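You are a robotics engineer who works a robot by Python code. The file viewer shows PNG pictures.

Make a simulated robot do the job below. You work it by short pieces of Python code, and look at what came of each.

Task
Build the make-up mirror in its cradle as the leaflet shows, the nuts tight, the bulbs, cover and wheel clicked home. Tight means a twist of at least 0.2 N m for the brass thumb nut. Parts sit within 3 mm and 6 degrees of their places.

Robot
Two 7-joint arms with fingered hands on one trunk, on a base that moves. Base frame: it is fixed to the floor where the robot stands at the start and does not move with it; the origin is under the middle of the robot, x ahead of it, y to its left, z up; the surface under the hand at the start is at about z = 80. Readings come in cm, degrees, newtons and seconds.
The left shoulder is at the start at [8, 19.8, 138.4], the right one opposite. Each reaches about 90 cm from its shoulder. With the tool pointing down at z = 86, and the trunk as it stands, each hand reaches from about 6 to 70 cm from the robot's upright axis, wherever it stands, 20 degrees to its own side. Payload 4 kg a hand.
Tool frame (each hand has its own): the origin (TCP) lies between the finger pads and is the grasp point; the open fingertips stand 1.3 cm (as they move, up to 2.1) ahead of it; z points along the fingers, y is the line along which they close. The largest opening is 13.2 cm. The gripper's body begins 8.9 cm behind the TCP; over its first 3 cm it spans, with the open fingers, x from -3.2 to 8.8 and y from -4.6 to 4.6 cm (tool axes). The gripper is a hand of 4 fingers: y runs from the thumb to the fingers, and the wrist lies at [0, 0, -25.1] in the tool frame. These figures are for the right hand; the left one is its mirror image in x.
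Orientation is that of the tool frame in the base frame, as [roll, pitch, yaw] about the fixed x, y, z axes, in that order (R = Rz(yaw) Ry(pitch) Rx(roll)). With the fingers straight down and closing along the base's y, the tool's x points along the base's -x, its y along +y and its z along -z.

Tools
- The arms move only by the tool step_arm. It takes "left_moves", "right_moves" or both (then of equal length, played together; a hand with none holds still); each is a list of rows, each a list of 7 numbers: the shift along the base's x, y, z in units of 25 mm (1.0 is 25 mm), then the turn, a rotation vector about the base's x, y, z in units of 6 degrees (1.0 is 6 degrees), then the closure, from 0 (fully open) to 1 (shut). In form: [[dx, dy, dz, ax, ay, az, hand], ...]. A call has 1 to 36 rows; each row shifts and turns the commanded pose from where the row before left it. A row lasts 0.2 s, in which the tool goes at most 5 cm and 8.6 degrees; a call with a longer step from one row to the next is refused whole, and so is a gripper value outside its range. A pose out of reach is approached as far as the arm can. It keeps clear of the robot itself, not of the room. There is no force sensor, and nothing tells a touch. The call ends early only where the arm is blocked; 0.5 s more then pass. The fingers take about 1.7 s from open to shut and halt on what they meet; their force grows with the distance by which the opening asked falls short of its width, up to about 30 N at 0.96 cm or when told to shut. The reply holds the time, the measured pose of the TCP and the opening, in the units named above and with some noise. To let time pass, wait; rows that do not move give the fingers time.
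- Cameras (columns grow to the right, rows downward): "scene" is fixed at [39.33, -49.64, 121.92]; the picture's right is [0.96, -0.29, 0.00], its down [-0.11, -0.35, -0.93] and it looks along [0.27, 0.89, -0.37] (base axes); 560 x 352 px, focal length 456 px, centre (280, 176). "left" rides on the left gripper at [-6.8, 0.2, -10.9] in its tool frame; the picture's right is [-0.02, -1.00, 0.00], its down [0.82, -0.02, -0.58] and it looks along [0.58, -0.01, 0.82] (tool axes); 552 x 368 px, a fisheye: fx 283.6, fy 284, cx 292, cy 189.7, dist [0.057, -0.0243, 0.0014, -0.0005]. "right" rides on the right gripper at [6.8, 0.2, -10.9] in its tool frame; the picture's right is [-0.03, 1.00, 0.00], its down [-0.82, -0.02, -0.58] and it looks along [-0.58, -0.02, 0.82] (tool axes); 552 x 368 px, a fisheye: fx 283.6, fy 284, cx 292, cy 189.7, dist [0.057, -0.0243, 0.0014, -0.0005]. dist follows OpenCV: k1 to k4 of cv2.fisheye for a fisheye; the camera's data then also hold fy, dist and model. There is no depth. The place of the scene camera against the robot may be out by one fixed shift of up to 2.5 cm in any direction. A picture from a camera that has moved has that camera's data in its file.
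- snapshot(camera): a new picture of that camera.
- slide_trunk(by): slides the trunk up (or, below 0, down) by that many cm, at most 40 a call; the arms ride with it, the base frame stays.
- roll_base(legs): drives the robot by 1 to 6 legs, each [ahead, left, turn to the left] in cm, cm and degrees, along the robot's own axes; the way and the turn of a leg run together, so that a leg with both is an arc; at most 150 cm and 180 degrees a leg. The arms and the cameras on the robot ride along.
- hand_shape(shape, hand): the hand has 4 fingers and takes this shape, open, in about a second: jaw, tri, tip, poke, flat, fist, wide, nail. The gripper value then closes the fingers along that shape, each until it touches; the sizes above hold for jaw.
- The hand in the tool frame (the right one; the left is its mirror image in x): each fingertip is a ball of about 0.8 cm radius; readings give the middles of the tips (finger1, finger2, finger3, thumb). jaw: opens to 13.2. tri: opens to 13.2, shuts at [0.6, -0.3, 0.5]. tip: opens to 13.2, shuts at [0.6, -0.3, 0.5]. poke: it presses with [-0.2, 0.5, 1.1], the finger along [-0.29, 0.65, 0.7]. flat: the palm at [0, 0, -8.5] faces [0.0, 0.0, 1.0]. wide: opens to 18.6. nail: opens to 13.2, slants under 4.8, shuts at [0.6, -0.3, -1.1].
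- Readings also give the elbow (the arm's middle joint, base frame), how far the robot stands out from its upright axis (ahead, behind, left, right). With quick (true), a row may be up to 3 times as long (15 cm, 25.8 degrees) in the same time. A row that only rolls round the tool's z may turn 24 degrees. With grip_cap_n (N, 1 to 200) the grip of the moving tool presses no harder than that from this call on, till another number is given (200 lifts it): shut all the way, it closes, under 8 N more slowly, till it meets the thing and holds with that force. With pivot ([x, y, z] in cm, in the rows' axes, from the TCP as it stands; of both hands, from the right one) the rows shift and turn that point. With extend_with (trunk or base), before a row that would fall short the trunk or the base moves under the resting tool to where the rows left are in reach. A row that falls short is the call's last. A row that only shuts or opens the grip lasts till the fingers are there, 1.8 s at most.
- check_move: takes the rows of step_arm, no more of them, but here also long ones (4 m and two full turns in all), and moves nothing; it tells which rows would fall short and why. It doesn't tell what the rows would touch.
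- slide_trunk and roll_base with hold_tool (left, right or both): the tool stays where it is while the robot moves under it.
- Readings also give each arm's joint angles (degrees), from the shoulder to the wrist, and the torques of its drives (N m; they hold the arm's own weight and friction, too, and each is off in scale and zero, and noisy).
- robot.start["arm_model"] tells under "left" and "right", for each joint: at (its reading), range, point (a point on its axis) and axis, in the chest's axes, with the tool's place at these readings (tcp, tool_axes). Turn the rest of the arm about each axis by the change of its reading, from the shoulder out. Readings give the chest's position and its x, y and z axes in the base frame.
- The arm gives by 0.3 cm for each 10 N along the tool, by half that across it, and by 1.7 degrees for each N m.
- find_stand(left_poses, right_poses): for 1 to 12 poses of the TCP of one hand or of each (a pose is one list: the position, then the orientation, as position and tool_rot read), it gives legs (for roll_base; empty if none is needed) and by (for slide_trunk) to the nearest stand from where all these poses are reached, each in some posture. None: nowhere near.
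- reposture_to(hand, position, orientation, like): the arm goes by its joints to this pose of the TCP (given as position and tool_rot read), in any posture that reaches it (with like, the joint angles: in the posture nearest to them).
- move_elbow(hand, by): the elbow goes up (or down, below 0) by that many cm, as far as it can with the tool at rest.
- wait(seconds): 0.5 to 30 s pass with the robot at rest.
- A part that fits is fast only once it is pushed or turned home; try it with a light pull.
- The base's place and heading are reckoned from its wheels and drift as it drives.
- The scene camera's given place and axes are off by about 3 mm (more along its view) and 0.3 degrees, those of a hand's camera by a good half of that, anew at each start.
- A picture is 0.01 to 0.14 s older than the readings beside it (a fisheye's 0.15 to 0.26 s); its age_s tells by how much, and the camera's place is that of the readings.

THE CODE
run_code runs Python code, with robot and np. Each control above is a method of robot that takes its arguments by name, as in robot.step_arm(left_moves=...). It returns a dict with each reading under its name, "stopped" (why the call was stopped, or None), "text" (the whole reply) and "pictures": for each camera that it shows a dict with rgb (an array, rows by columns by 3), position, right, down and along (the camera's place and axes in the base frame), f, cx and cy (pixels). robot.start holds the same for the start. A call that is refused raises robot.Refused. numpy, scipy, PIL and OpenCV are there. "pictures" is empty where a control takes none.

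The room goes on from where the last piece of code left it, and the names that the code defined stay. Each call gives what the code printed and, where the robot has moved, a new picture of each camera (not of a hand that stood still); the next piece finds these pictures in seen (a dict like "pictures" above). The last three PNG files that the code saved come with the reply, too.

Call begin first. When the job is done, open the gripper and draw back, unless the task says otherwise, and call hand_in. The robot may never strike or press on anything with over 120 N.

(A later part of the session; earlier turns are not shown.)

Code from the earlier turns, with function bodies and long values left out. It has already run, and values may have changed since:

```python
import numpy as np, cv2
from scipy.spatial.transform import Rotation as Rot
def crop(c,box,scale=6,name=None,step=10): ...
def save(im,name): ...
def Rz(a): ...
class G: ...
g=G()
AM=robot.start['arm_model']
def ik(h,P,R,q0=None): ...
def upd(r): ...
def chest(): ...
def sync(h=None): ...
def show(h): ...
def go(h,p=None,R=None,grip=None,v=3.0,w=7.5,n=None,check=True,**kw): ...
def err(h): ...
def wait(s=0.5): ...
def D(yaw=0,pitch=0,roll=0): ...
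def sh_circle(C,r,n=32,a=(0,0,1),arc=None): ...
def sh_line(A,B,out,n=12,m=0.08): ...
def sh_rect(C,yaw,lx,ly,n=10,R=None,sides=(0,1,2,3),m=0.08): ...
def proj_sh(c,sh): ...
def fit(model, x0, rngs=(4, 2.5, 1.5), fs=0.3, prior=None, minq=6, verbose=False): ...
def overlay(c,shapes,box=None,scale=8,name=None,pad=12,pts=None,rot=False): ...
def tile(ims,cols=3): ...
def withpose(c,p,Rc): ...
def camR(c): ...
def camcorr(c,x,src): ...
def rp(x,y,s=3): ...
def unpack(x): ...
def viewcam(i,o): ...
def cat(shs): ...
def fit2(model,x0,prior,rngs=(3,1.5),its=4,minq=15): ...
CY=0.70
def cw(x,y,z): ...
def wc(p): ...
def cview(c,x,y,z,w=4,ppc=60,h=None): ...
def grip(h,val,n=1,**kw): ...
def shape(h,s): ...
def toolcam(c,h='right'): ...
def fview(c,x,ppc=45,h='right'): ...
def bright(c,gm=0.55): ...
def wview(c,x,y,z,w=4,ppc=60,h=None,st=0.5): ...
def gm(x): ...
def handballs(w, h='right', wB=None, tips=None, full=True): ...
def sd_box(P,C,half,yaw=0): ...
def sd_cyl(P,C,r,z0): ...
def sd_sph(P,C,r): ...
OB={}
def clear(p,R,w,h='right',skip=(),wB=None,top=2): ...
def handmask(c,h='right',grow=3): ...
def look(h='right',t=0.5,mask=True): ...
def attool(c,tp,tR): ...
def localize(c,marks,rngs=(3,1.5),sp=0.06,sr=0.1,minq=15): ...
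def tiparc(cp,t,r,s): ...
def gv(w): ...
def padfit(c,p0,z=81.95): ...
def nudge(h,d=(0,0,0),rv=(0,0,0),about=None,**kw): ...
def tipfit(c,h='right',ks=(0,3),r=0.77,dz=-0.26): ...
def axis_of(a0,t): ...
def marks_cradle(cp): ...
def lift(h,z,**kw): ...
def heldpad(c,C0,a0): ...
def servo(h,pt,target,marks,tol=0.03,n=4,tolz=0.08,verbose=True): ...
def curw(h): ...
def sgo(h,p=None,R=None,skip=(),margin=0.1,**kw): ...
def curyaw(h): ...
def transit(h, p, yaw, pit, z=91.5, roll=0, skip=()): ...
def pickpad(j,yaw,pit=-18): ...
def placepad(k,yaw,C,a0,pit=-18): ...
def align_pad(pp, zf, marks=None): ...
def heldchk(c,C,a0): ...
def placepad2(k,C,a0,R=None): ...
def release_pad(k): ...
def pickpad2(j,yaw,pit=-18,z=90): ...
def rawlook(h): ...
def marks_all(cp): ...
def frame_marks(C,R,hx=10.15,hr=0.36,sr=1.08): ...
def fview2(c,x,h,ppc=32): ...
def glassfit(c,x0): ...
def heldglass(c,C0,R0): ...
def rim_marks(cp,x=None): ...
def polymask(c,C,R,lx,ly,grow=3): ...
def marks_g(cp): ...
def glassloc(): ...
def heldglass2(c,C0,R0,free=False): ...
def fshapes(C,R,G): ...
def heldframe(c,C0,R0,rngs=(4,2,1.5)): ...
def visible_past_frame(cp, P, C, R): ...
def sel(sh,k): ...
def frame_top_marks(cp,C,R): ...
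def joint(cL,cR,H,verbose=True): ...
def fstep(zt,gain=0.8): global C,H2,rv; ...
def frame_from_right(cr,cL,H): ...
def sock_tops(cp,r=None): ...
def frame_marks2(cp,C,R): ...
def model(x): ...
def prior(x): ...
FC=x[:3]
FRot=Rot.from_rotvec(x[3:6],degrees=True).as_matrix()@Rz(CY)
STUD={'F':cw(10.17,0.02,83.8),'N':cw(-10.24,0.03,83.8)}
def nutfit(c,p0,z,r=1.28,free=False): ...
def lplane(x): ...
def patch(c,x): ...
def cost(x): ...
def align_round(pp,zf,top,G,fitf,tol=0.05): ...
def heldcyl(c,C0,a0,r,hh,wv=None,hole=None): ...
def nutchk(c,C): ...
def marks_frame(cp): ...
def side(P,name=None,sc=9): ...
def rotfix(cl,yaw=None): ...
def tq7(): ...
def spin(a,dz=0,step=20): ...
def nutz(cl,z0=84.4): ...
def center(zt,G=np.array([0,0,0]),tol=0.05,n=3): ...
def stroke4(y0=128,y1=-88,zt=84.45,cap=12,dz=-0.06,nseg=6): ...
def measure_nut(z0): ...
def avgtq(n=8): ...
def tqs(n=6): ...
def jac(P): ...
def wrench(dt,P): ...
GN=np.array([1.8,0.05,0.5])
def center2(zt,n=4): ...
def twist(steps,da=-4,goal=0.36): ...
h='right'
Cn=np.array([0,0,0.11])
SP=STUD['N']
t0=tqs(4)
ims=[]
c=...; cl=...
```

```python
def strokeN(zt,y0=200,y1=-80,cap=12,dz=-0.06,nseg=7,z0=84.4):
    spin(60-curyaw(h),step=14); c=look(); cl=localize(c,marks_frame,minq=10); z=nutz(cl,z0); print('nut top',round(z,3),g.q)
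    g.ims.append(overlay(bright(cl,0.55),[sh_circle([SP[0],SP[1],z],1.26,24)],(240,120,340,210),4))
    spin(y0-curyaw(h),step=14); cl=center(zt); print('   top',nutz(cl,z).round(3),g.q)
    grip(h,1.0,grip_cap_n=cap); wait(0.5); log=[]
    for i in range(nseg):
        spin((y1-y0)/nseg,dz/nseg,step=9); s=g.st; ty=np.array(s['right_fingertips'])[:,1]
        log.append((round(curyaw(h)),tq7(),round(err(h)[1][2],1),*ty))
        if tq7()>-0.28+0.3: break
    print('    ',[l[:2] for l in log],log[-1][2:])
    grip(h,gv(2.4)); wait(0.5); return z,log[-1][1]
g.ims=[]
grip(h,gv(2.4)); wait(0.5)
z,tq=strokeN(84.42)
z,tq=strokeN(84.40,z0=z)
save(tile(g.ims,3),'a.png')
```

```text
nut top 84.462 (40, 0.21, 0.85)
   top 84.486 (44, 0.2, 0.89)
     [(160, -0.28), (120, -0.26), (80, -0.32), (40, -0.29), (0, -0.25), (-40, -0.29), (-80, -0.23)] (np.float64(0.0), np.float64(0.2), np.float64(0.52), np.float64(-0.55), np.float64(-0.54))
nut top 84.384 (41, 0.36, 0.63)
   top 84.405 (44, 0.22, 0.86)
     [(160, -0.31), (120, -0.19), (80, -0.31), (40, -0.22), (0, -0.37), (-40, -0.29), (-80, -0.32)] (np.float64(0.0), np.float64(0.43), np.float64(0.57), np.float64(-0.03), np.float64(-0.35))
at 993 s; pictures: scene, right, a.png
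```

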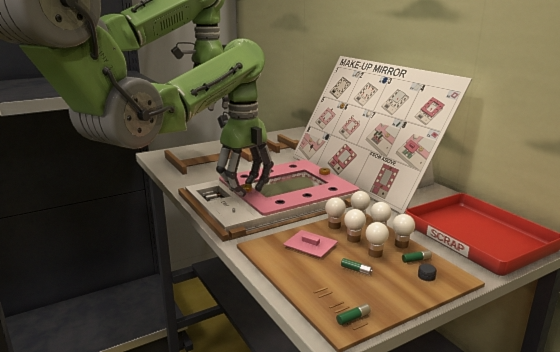

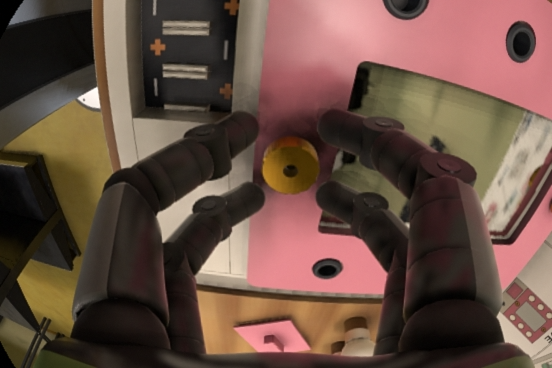

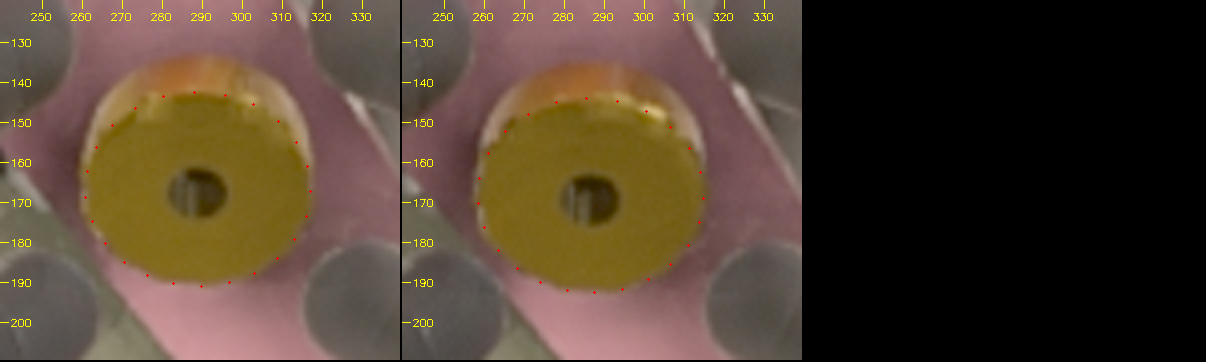

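```python
g.ims=[]
z,tq=strokeN(84.40,z0=84.31,dz=-0.03,nseg=10)
if tq<0: z,tq=strokeN(84.38,z0=84.23,dz=-0.0,nseg=14)
save(tile(g.ims,3),'a.png')
```

```text
nut top 84.293 (41, 0.34, 0.68)
   top 84.321 (44, 0.24, 0.91)
     [(172, -0.3), (144, -0.21), (116, -0.23), (88, -0.2), (60, -0.29), (32, -0.34), (4, -0.25), (-24, -0.31), (-52, -0.21), (-80, -0.31)] (np.float64(0.0), np.float64(0.47), np.float64(0.66), np.float64(-0.02), np.float64(-0.31))
nut top 84.234 (40, 0.22, 0.78)
   top 84.253 (44, 0.17, 0.95)
     [(180, -0.27), (160, -0.19), (140, -0.33), (120, -0.28), (100, -0.35), (80, -0.26), (60, -0.29), (40, -0.19), (20, -0.21), (0, -0.26), (-20, -0.34), (-40, -0.17), (-60, -0.26), (-80, -0.32)] (np.float64(0.2), np.float64(0.25), np.float64(0.61), np.float64(-0.07), np.float64(-0.42))
at 1039 s; pictures: scene, a.png
```

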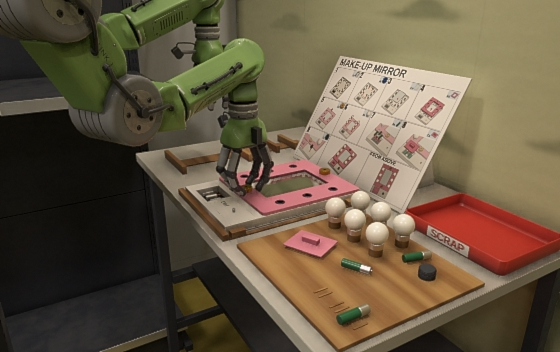

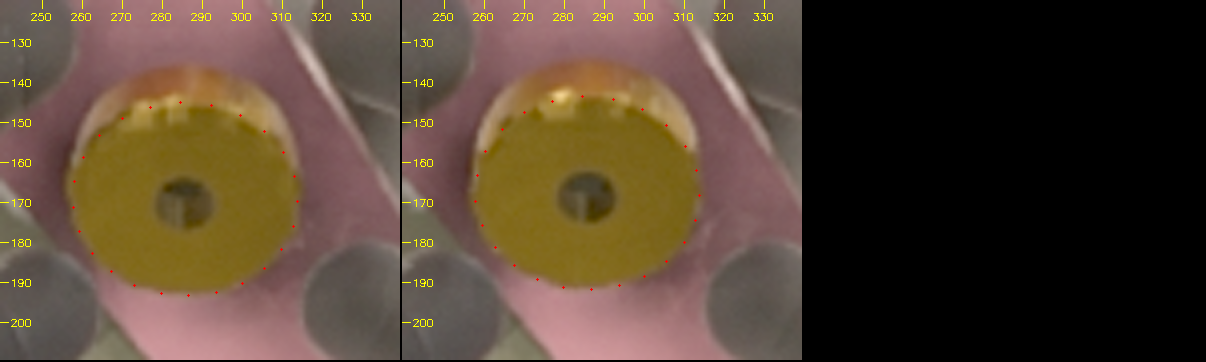

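```python
g.ims=[]
z,tq=strokeN(84.36,z0=84.16,dz=-0.0,nseg=20)
save(tile(g.ims,3),'a.png')
```

```text
nut top 84.163 (40, 0.32, 0.82)
   top 84.178 (44, 0.21, 0.89)
     [(186, -0.31), (172, -0.29), (158, -0.3), (144, -0.3), (130, -0.37), (116, -0.27), (102, -0.26), (88, -0.34), (74, -0.26), (60, -0.25), (46, -0.34), (32, -0.33), (18, -0.26), (4, -0.32), (-10, -0.21), (-24, -0.28), (-38, -0.3), (-52, -0.39), (-66, -0.24), (-80, -0.19)] (np.float64(0.3), np.float64(-0.2), np.float64(-0.48), np.float64(-0.91), np.float64(-0.99))
at 1072 s; pictures: scene, a.png
```

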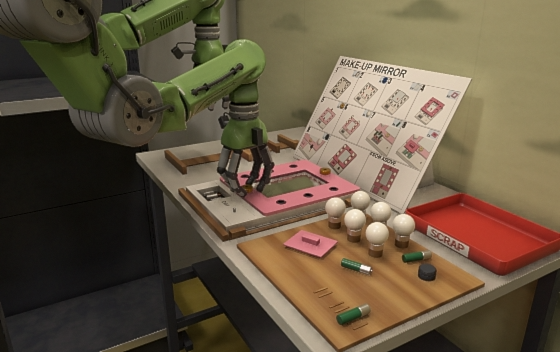

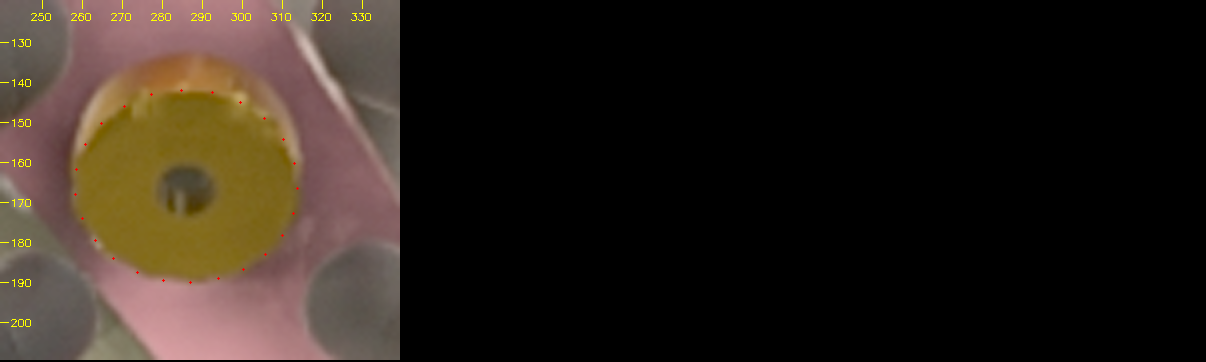

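```python
spin(60-curyaw(h),step=14); c=look(); cl=localize(c,marks_frame,minq=10); z=nutz(cl,84.1); print('nut top',round(z,3),g.q)
im1=overlay(bright(cl,0.55),[sh_circle([SP[0],SP[1],z],1.26,24)],(240,120,340,210),4)
grip(h,gv(3.4)); nudge(h,[0,0,1.6],v=1)
spin(180-curyaw(h),step=14)
R=D(180,-8); p=np.r_[SP[:2],85.3]-R@GN; go(h,p,R,v=1,w=4)
center2(84.3,3); t0=tqs(); cl=center2(83.8); print('top',nutz(cl,z),g.q)
save(tile([im1,crop(bright(cl,0.55),(230,70,350,170),4)],2),'a.png')
```

```text
nut top 84.332 (24, 0.74, 0.46)
    [-0.26 -0.04 -1.09]
    [-0.05 -0.    0.01]
    [-0.04 -0.   -0.49]
    [-0.01 -0.02 -0.04]
    [ 0.04  0.01 -0.02]
top 84.19613053925939 (13, 0.76, 0.38)
at 1088 s; pictures: scene, right, a.png
```

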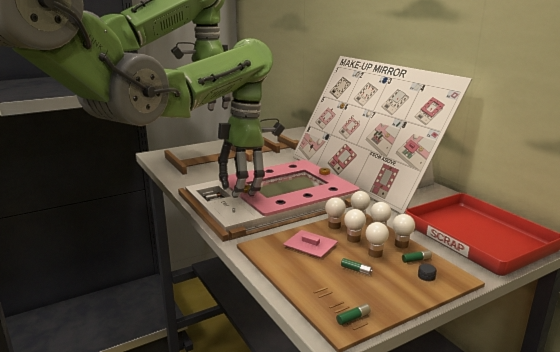

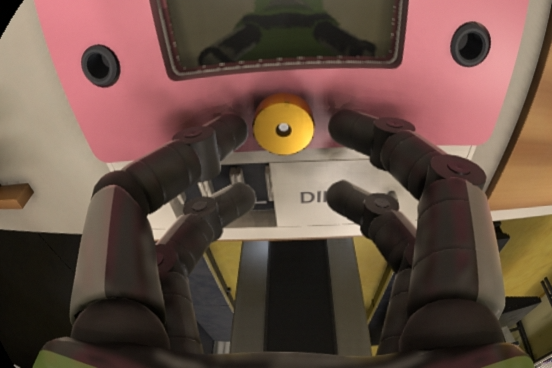

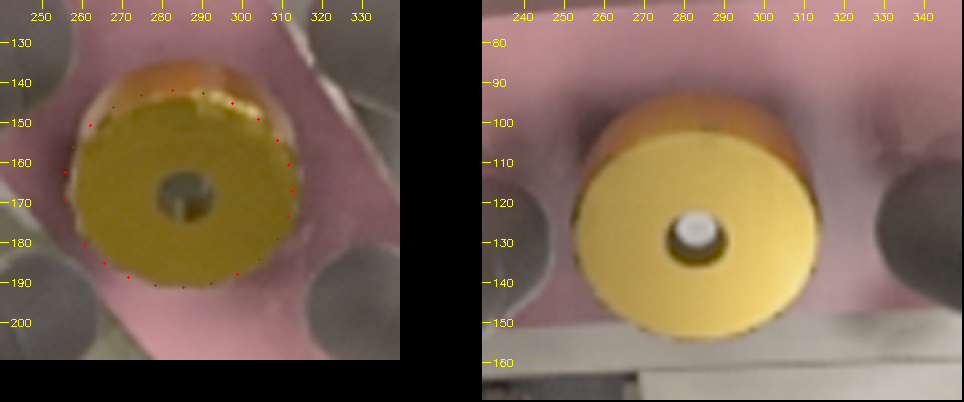

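```python
c=look(); cl=localize(c,marks_frame,minq=10); print(cl['dx'],g.q)
cl2=localize(c,marks_frame,minq=10,rngs=(7,4,2,1.5),sp=0.3,sr=0.5); print(cl2['dx'],g.q)
for k in (cl,cl2):
    x=fit(lambda x:[(k,sh_circle([x[0],x[1],84.12],1.26,30),None),(k,sh_circle([x[0],x[1],84.12],0.33,14),None)],SP[:2],rngs=(6,3,1.5)); print(x-SP[:2],g.q)
overlay(bright(cl,0.7),[m[0] for m in marks_frame(cl['position'])]+[sh_circle([SP[0],SP[1],84.12],1.26,24)],(40,0,540,200),3,'a.png')
overlay(bright(cl2,0.7),[m[0] for m in marks_frame(cl2['position'])]+[sh_circle([SP[0],SP[1],84.12],1.26,24)],(40,0,540,200),3,'b.png')
```

```text
[ 0.04  0.16  0.    0.04  0.   -0.45] (70, 0.24, 0.9)
[ 0.05  0.16  0.01  0.11  0.03 -0.58] (70, 0.1, 0.91)
[0.01 0.2 ] (43, 0.19, 0.95)
[0.02 0.21] (43, 0.18, 0.95)
at 1088 s; pictures: scene, a.png, b.png
```

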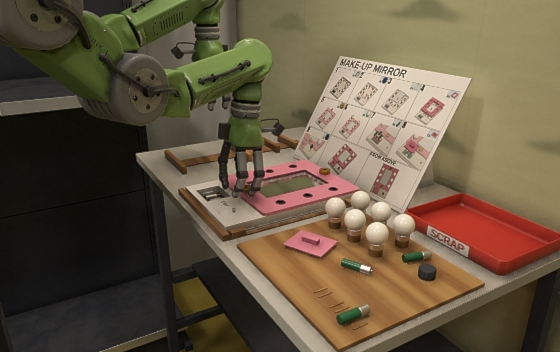

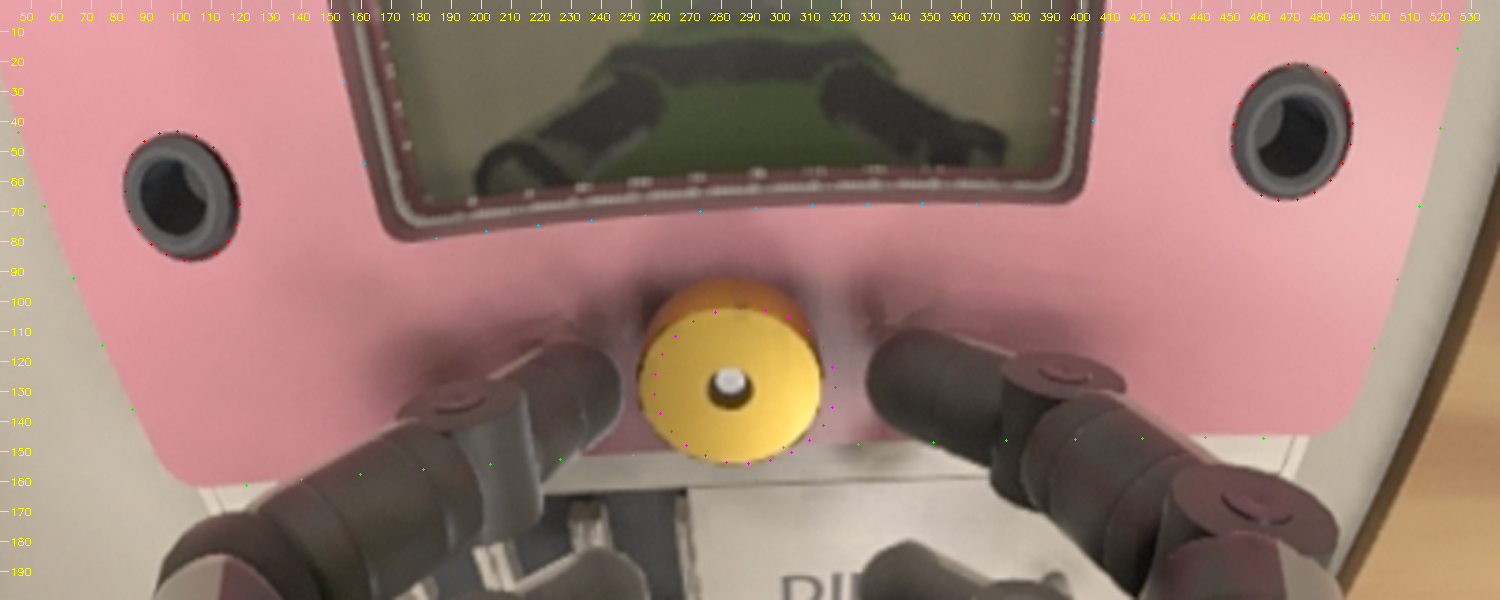

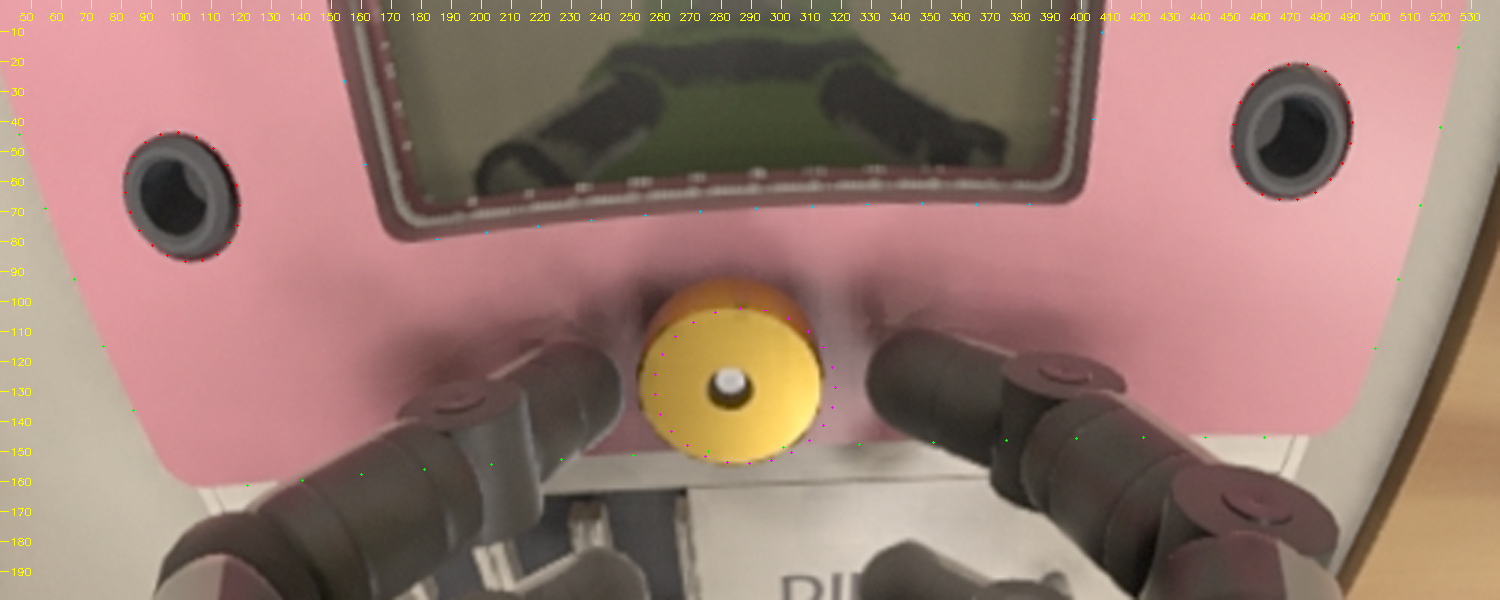

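```python
print('before',wc(FC),Rot.from_matrix(Rz(-CY)@FRot).as_rotvec(degrees=True),'near hole',wc(FC+FRot@[-10.2,0,0]),'far',wc(FC+FRot@[10.2,0,0]))
FC0,FRot0=FC.copy(),FRot.copy()
piv=np.r_[STUD['F'][:2],FC[2]]; FC=piv+Rz(0.56)@(FC0-piv); FRot=Rz(0.56)@FRot0
print('after',wc(FC),Rot.from_matrix(Rz(-CY)@FRot).as_rotvec(degrees=True),'near hole',wc(FC+FRot@[-10.2,0,0]))
cl=localize(c,marks_frame,minq=10); print(cl['dx'],g.q); print(nutz(cl,84.12),g.q)
cl=center2(83.8)
save(tile([cview(bright(cl,0.6),-6.6,sy*8.2,82.98,3,120) for sy in (1,-1)]+[cview(bright(cl,0.6),-10.24,0,84.12,3,120)],3),'a.png')
```

```text
before [-0.03  0.12 82.96] [ 0.   -0.02 -0.06] near hole [-10.23   0.13  82.95] far [10.17  0.11 82.96]
after [-0.03  0.02 82.96] [ 0.   -0.02  0.5 ] near hole [-10.23  -0.07  82.95]
[ 0.05 -0.05  0.    0.06 -0.   -0.01] (70, 0.1, 0.91)
84.08298507813888 (43, 0.2, 0.91)
    [ 0.05  0.21 -0.02]
    [ 0.02  0.03 -0.01]
at 1090 s; pictures: scene, a.png
```

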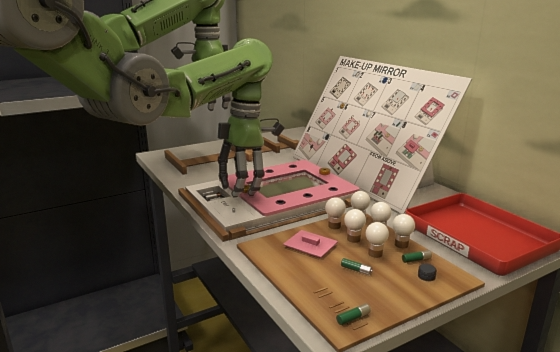

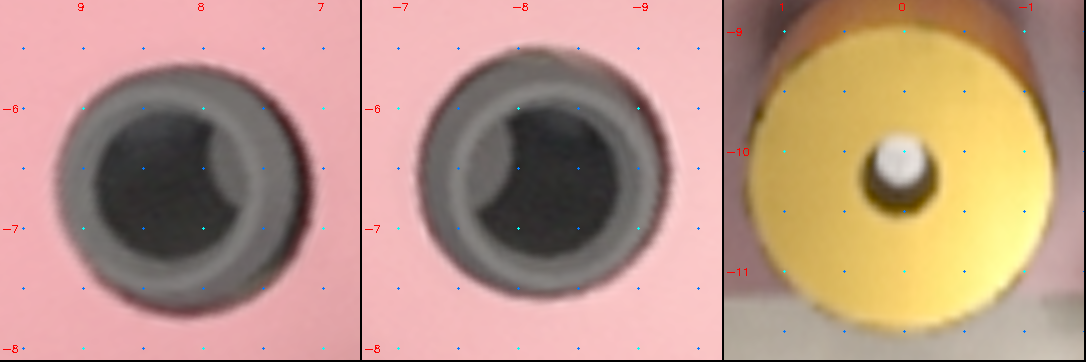

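```python
grip(h,1.0,grip_cap_n=30); wait(0.5)
twist(10)
```

```text
180 F,Mz [ 0.21  1.23 -0.23 -0.01] lag -0.07 [ 1.81  1.36  0.27  1.81 -1.39  0.27] z 83.66
176 F,Mz [ 0.85  2.98  0.94 -0.02] lag 0.05 [ 1.81  1.36  0.27  1.81 -1.39  0.27] z 83.7
172 F,Mz [-0.12  2.55  1.22 -0.07] lag 0.21 [ 1.81  1.36  0.27  1.6  -1.38  0.29] z 83.66
168 F,Mz [ 0.68  3.33  0.96 -0.28] lag 0.53 [ 1.81  1.36  0.27  1.74 -1.42  0.33] z 83.69
164 F,Mz [-0.57  4.16  1.32 -0.3 ] lag 0.84 [ 1.81  1.36  0.27  1.7  -1.44  0.34] z 83.61
160 F,Mz [-1.11  4.27  0.64 -0.44] lag 0.91 [ 1.81  1.36  0.27  1.7  -1.44  0.34] z 83.62
at 1111 s; pictures: scene, right, a.png
```

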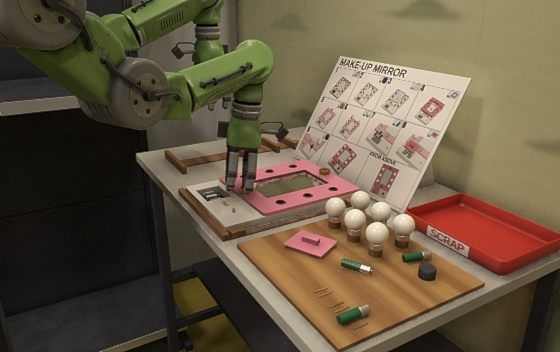

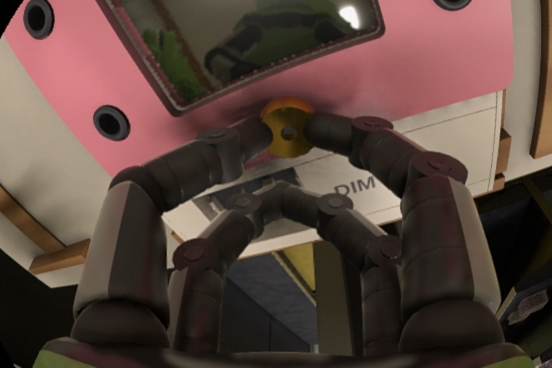

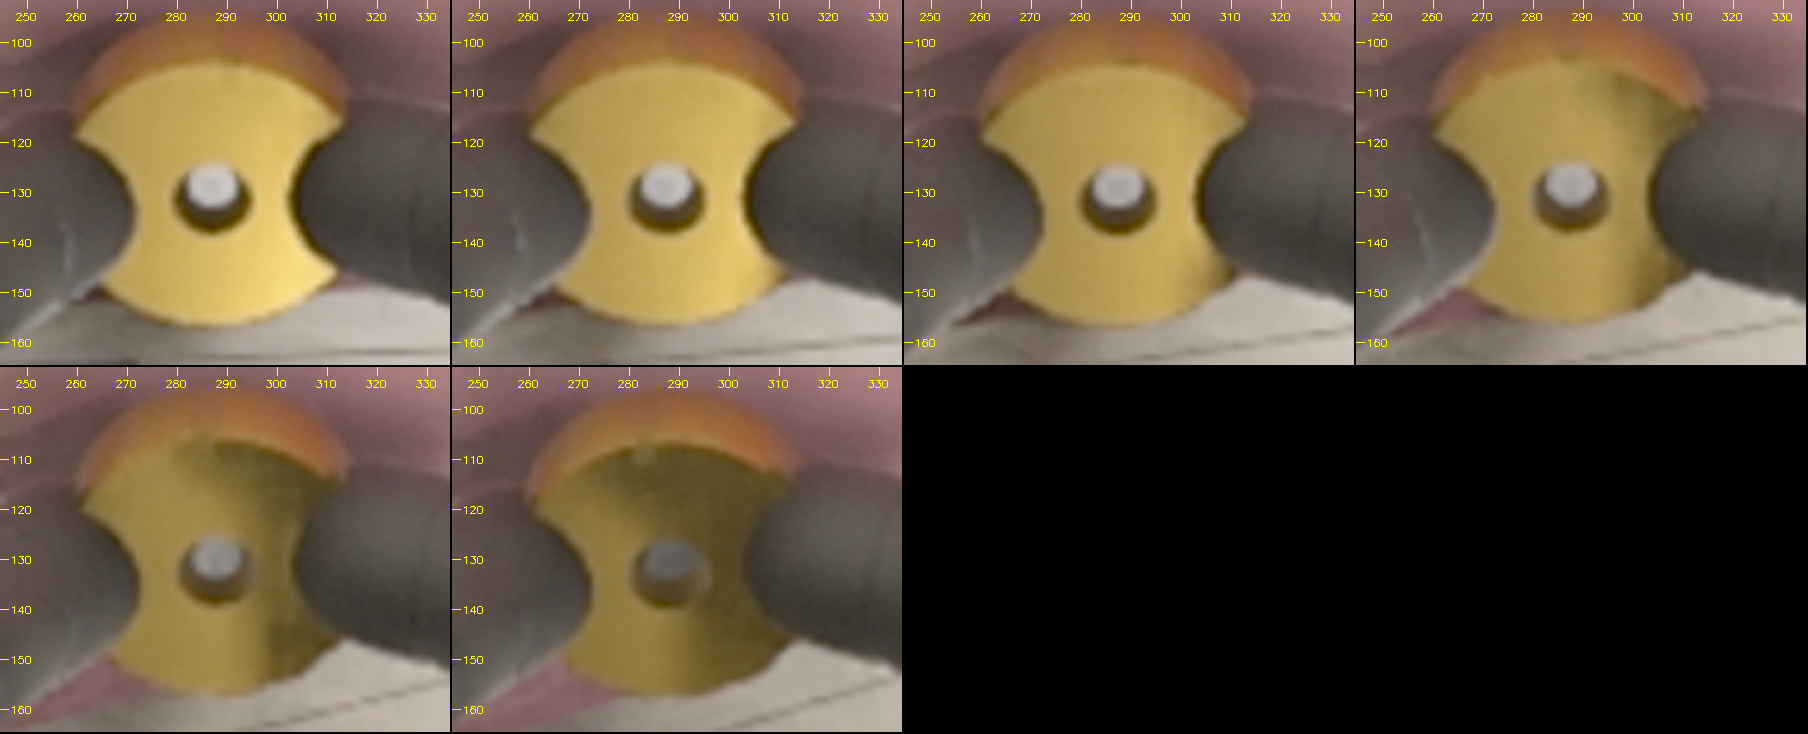

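```python
grip(h,gv(3.4)); wait(0.5); nudge(h,[0,0,2.0],v=1)
OB['nutN']=(sd_cyl,np.r_[STUD['N'][:2],84.15],1.3,80)
c=look(); cl=localize(c,marks_frame,minq=10); print(cl['dx'],g.q,nutz(cl,84.1),g.q)
lift(h,90,v=2); sgo(h,[70,22,91],D(100,-8),v=2); sgo(h,[72,22,92],D(30,-8),v=2)
upd(robot.roll_base(legs=[[6,0,0]])); sync(); print(chest()[0]); show(h)
SP=STUD['F']
R=D(30,-8); p=np.r_[SP[:2],86.3]-R@GN; sgo(h,p,R,v=1.5,w=4)
cl=center2(85.3,2); print(cl['dx'],g.q,'top',nutz(cl,84.1),g.q)
x=fit(lambda x:[(cl,sh_circle([x[0],x[1],84.1],1.26,30),None),(cl,sh_circle([x[0],x[1],84.1],0.33,14),None)],SP[:2],rngs=(6,3,1.5)); print(x-SP[:2],g.q)
overlay(bright(cl,0.7),[m[0] for m in marks_frame(cl['position'])]+[sh_circle([SP[0],SP[1],84.1],1.26,24)],(40,0,540,250),3,'a.png')
```

```text
[ 0.03 -0.01 -0.03 -0.04  0.02 -0.12] (65, 0.1, 0.94) 84.13201291162426 (35, 0.33, 0.6)
[ 29.56  23.06 137.61]
right t 1121.1 pos [78.5  22.04 91.82] rv [ 2.36 -7.22 30.08] w 3.42 q [-24.4, 4.0, 25.6, 84.0, 131.2, 134.2, 34.4] chest z 137.61
    [ 0.22  0.25 -1.03]
    [-0.04  0.08 -0.07]
[ 0.12 -0.14  0.01 -0.03 -0.05  0.02] (60, 0.08, 0.98) top 84.19672280752327 (38, 0.44, 0.58)
[0.01 0.06] (37, 0.31, 0.7)
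at 1126 s; pictures: scene, right, left, a.png
```

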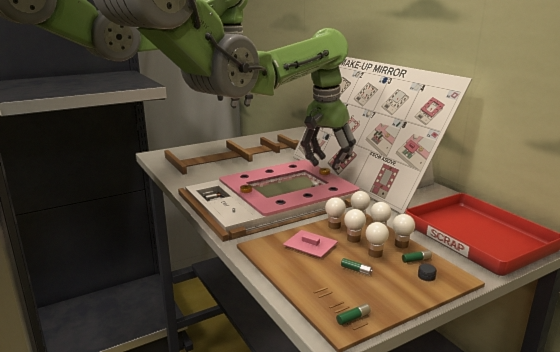

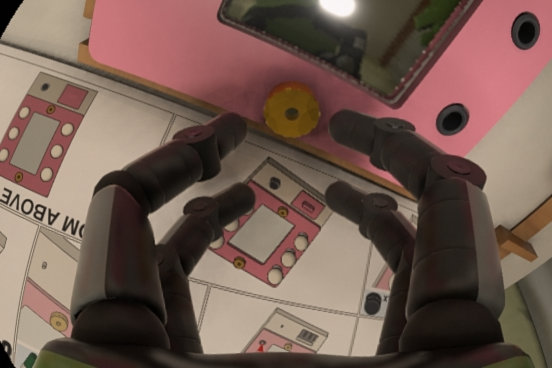

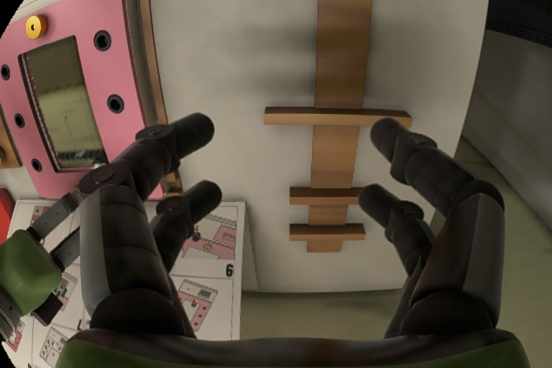

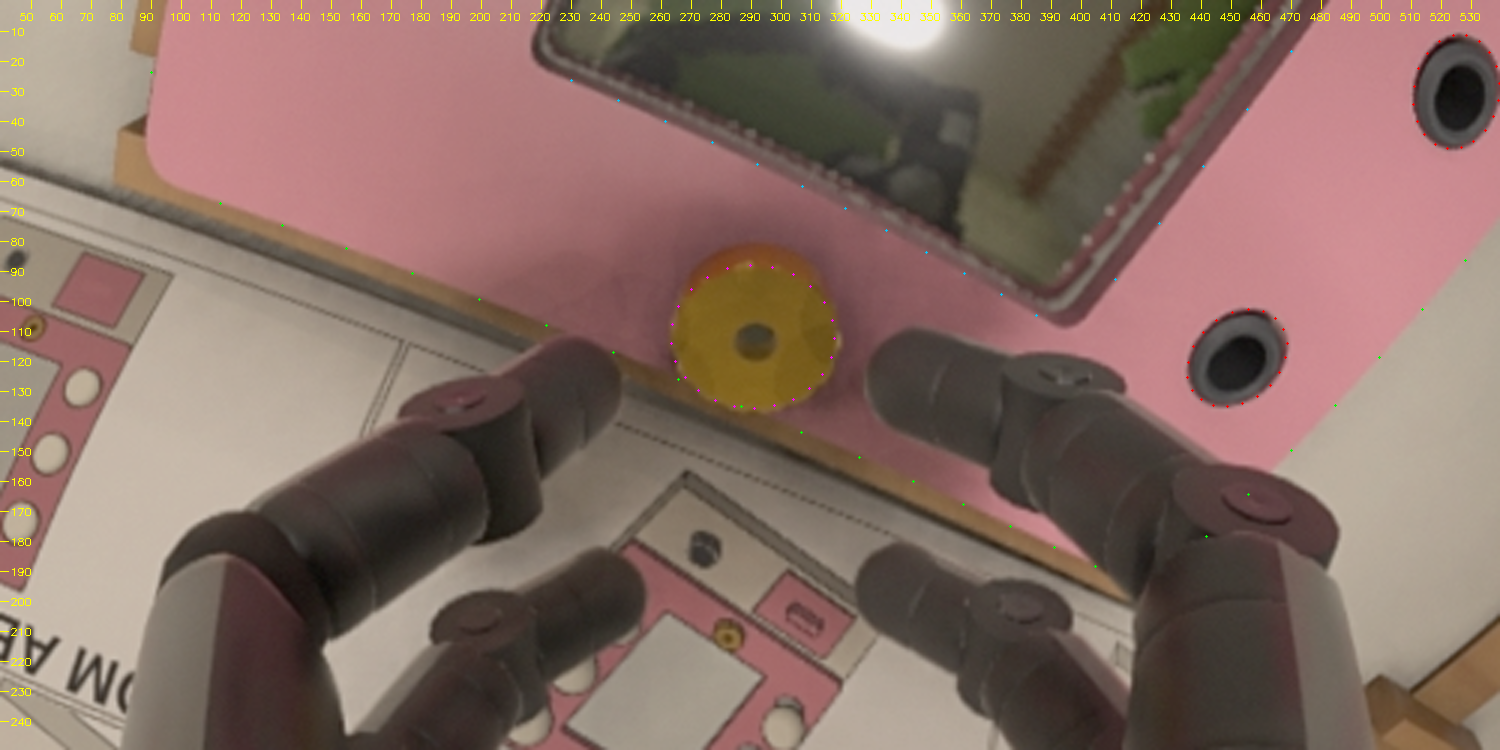

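```python
SP=STUD['F']+[0.01,0.05,0]
center2(84.3,2); t0=tqs(); center2(83.88)
grip(h,1.0,grip_cap_n=30); wait(0.5)
twist(10,da=-3,goal=0.38)
```

```text
[-0.05 -0.   -0.99]
    [ 0.08  0.05 -0.07]
    [-0.03 -0.   -0.43]
    [ 0.   -0.05  0.02]
    [-0.02  0.04  0.04]
30 F,Mz [ 2.92  2.15  1.2  -0.04] lag 0.09 [ 1.78  1.6   0.38  1.83 -1.42  0.28] z 83.74
27 F,Mz [ 2.09  2.95  1.45 -0.04] lag 0.39 [ 1.78  1.6   0.38  1.78 -1.32  0.27] z 83.73
24 F,Mz [ 3.22  3.79  0.64 -0.16] lag 0.09 [ 1.85  1.64  0.31  1.93 -1.48  0.46] z 83.69
21 F,Mz [ 2.97  3.34  0.22 -0.21] lag 0.64 [ 1.85  1.64  0.31  1.82 -1.45  0.42] z 83.75
18 F,Mz [ 5.57  2.9  -0.86 -0.25] lag 0.36 [ 1.85  1.64  0.31  1.82 -1.45  0.42] z 83.79
15 F,Mz [ 2.35  1.22  1.53 -0.17] lag 0.29 [ 1.85  1.64  0.31  1.85 -1.44  0.34] z 83.72
12 F,Mz [ 2.13  3.06  1.45 -0.21] lag 0.67 [ 1.85  1.64  0.31  1.77 -1.38  0.35] z 83.69
9 F,Mz [ 2.25  1.88  0.25 -0.26] lag 0.76 [ 1.85  1.64  0.31  1.77 -1.38  0.35] z 83.74
6 F,Mz [ 1.99  1.76  0.39 -0.3 ] lag 0.69 [ 1.85  1.64  0.31  1.77 -1.38  0.35] z 83.79
3 F,Mz [ 5.79  1.99  0.82 -0.07] lag 0.27 [ 1.79  1.53  0.32  1.91 -1.45  0.24] z 83.72
at 1167 s; pictures: scene, right, a.png
```

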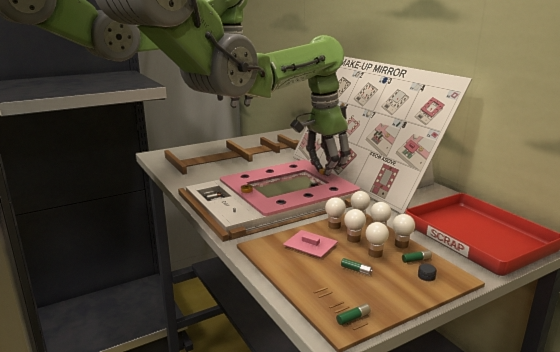

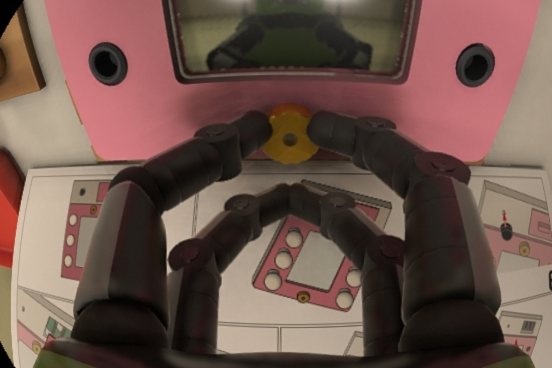

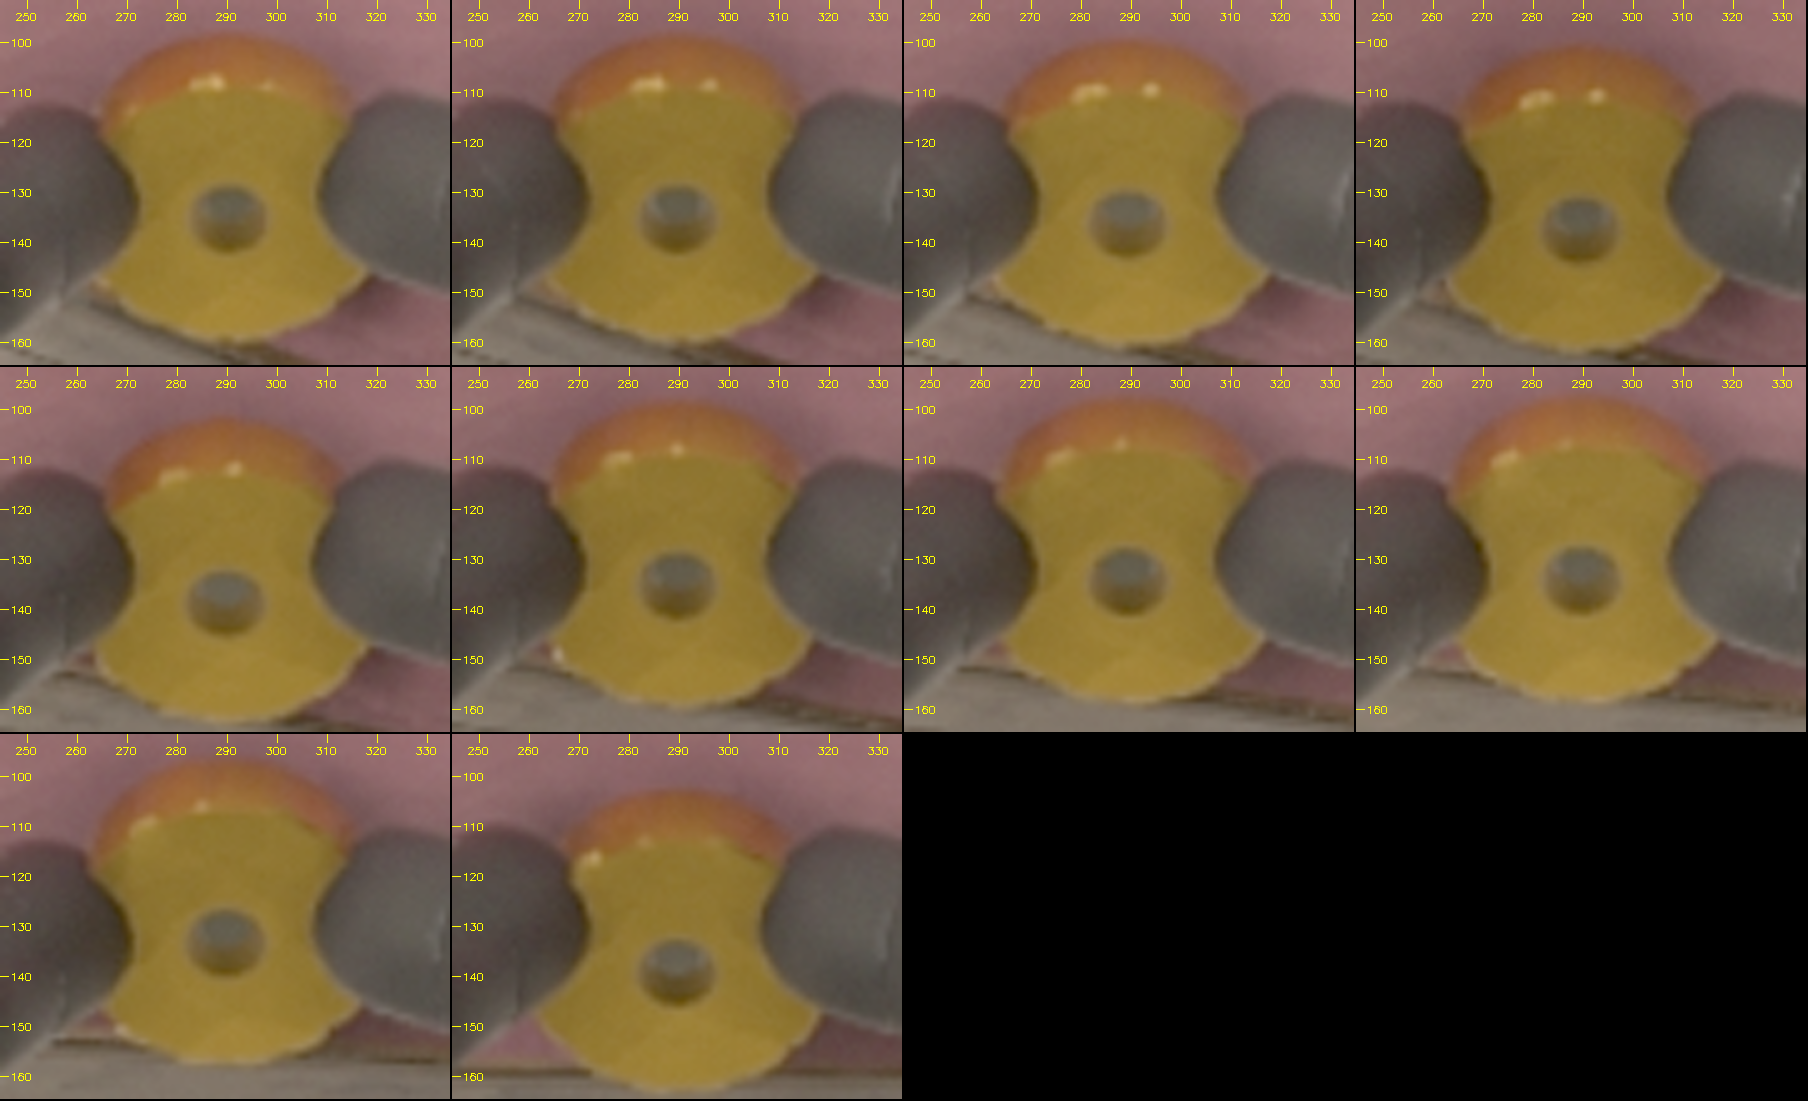

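```python
grip(h,gv(3.4)); wait(0.5); nudge(h,[0,0,0.6],[0,0,27],about=GN,v=1,w=5)
SP=STUD['F']+[0.01,0.04,0]
GN_=GN.copy(); GN=np.array([1.72,0.05,0.5])
center2(84.3,2); t0=tqs(); center2(83.78)
grip(h,1.0,grip_cap_n=200); wait(0.5)
twist(8,da=-4,goal=0.36)
```

```text
[-0.01 -0.08 -0.22]
    [0.03 0.06 0.02]
    [ 0.07  0.02 -0.52]
    [-0.15 -0.11 -0.09]
    [ 0.06 -0.08 -0.02]
    [ 0.02  0.1  -0.05]
STOPPED: stopped (right hand): the arm was blocked; the commanded pose is now the measured one
30 F,Mz [ 12.13  13.86 -10.87   0.  ] lag 0.11 [ 1.73 -0.26 -0.04  1.95 -0.68  0.25] z 83.64
26 F,Mz [ 9.09 12.72 -9.56 -0.13] lag 0.14 [ 1.73 -0.26 -0.04  1.95 -0.68  0.25] z 83.54
22 F,Mz [ 8.15 11.84 -8.89 -0.09] lag 0.01 [ 1.73 -0.26 -0.04  1.95 -0.68  0.25] z 83.54
18 F,Mz [ 9.8  12.14 -9.37 -0.05] lag 0.14 [ 1.73 -0.26 -0.04  1.95 -0.68  0.25] z 83.62
14 F,Mz [ 10.7   11.92 -11.45  -0.02] lag 0.04 [ 1.73 -0.26 -0.04  1.95 -0.68  0.25] z 83.52
10 F,Mz [ 10.81  11.17 -11.57  -0.05] lag 0.24 [ 1.73 -0.26 -0.04  1.95 -0.68  0.25] z 83.58
6 F,Mz [ 10.13   9.94 -10.51  -0.1 ] lag 0.06 [ 1.73 -0.26 -0.04  1.95 -0.68  0.25] z 83.61
2 F,Mz [ 11.64   9.65 -11.37  -0.08] lag -0.04 [ 1.73 -0.26 -0.04  1.95 -0.68  0.25] z 83.63
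at 1206 s; pictures: scene, right, a.png
```

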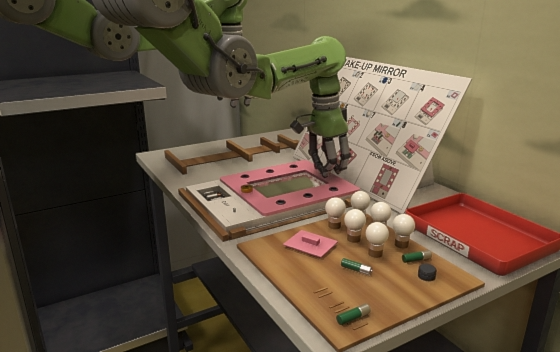

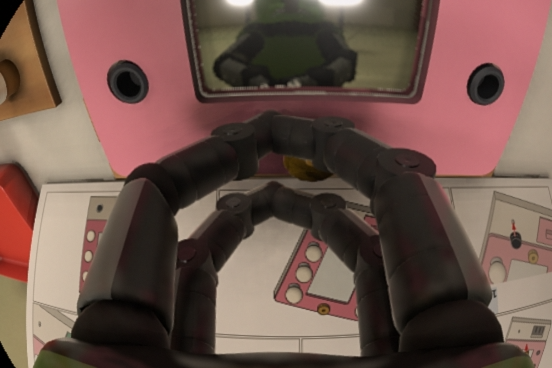

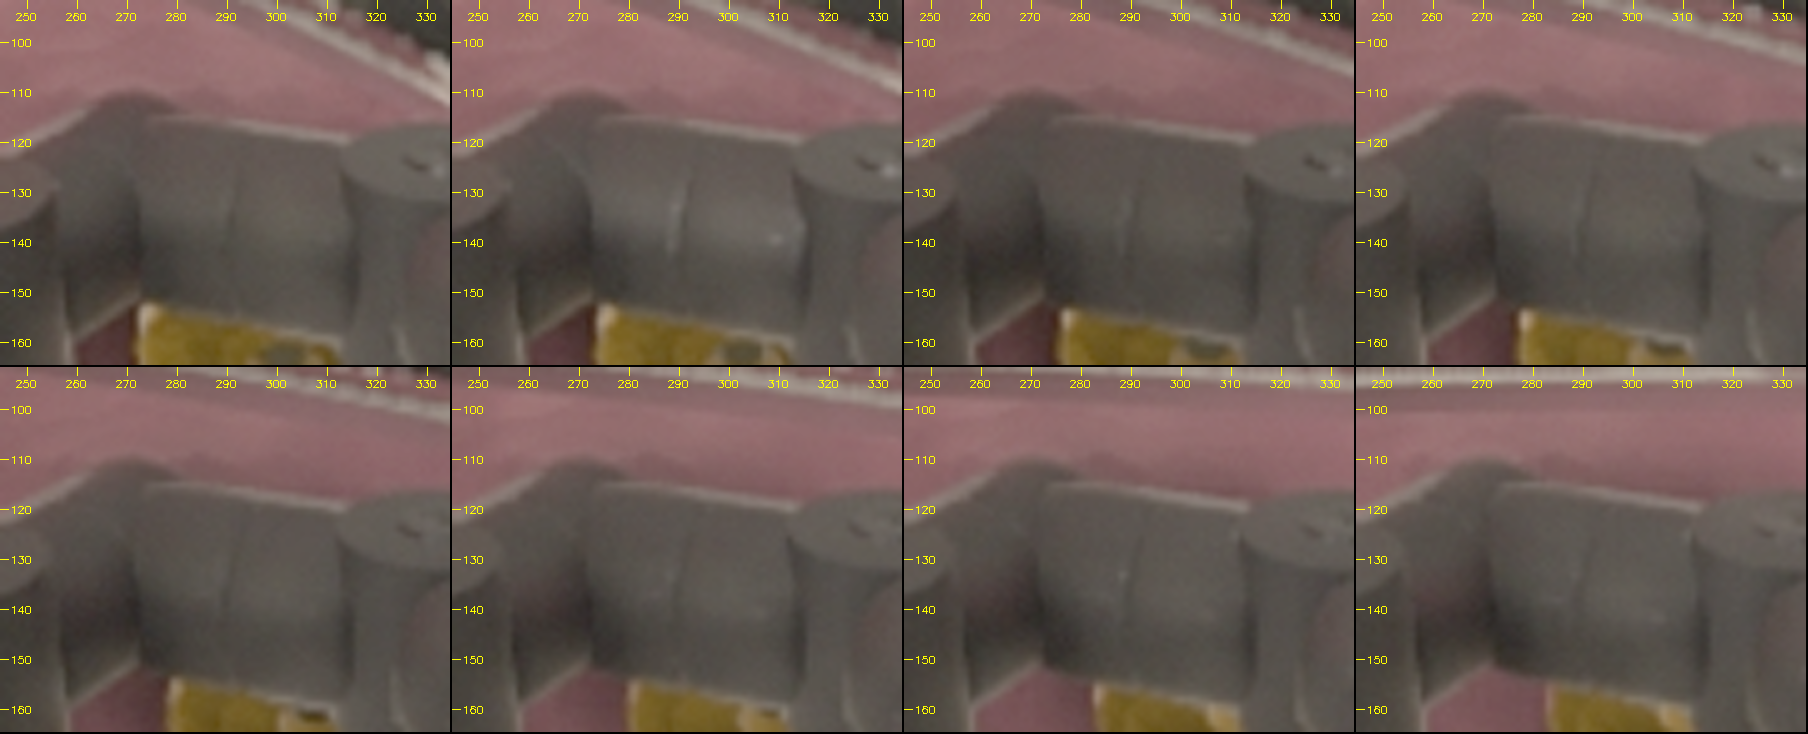

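```python
sync(h); g.grip[h]=1.0
nudge(h,[-0.15,-0.1,0.5],v=0.5); nudge(h,[0,0,1.5],v=0.7); grip(h,gv(3.4)); wait(0.5)
GN=np.array([1.9,0.05,0.5])
R=D(30,-8); p=np.r_[SP[:2],85.6]-R@GN; go(h,p,R,v=1,w=4)
c=look(); cl=localize(c,marks_frame,minq=10,rngs=(7,4,2,1.5),sp=0.3,sr=0.5); print(cl['dx'],g.q)
x=fit(lambda x:[(cl,sh_circle([x[0],x[1],84.1],1.26,30),None),(cl,sh_circle([x[0],x[1],84.1],0.33,14),None)],SP[:2],rngs=(6,3,1.5)); print(x-SP[:2],g.q)
overlay(bright(cl,0.7),[m[0] for m in marks_frame(cl['position'])]+[sh_circle([SP[0],SP[1],84.1],1.26,24)],(40,0,540,250),3,'a.png')
```

```text
[-0.13  0.04  0.03 -0.09 -0.28  0.42] (59, 0.09, 0.86)
[0.09 0.19] (39, 0.21, 0.77)
at 1212 s; pictures: scene, right, a.png
```

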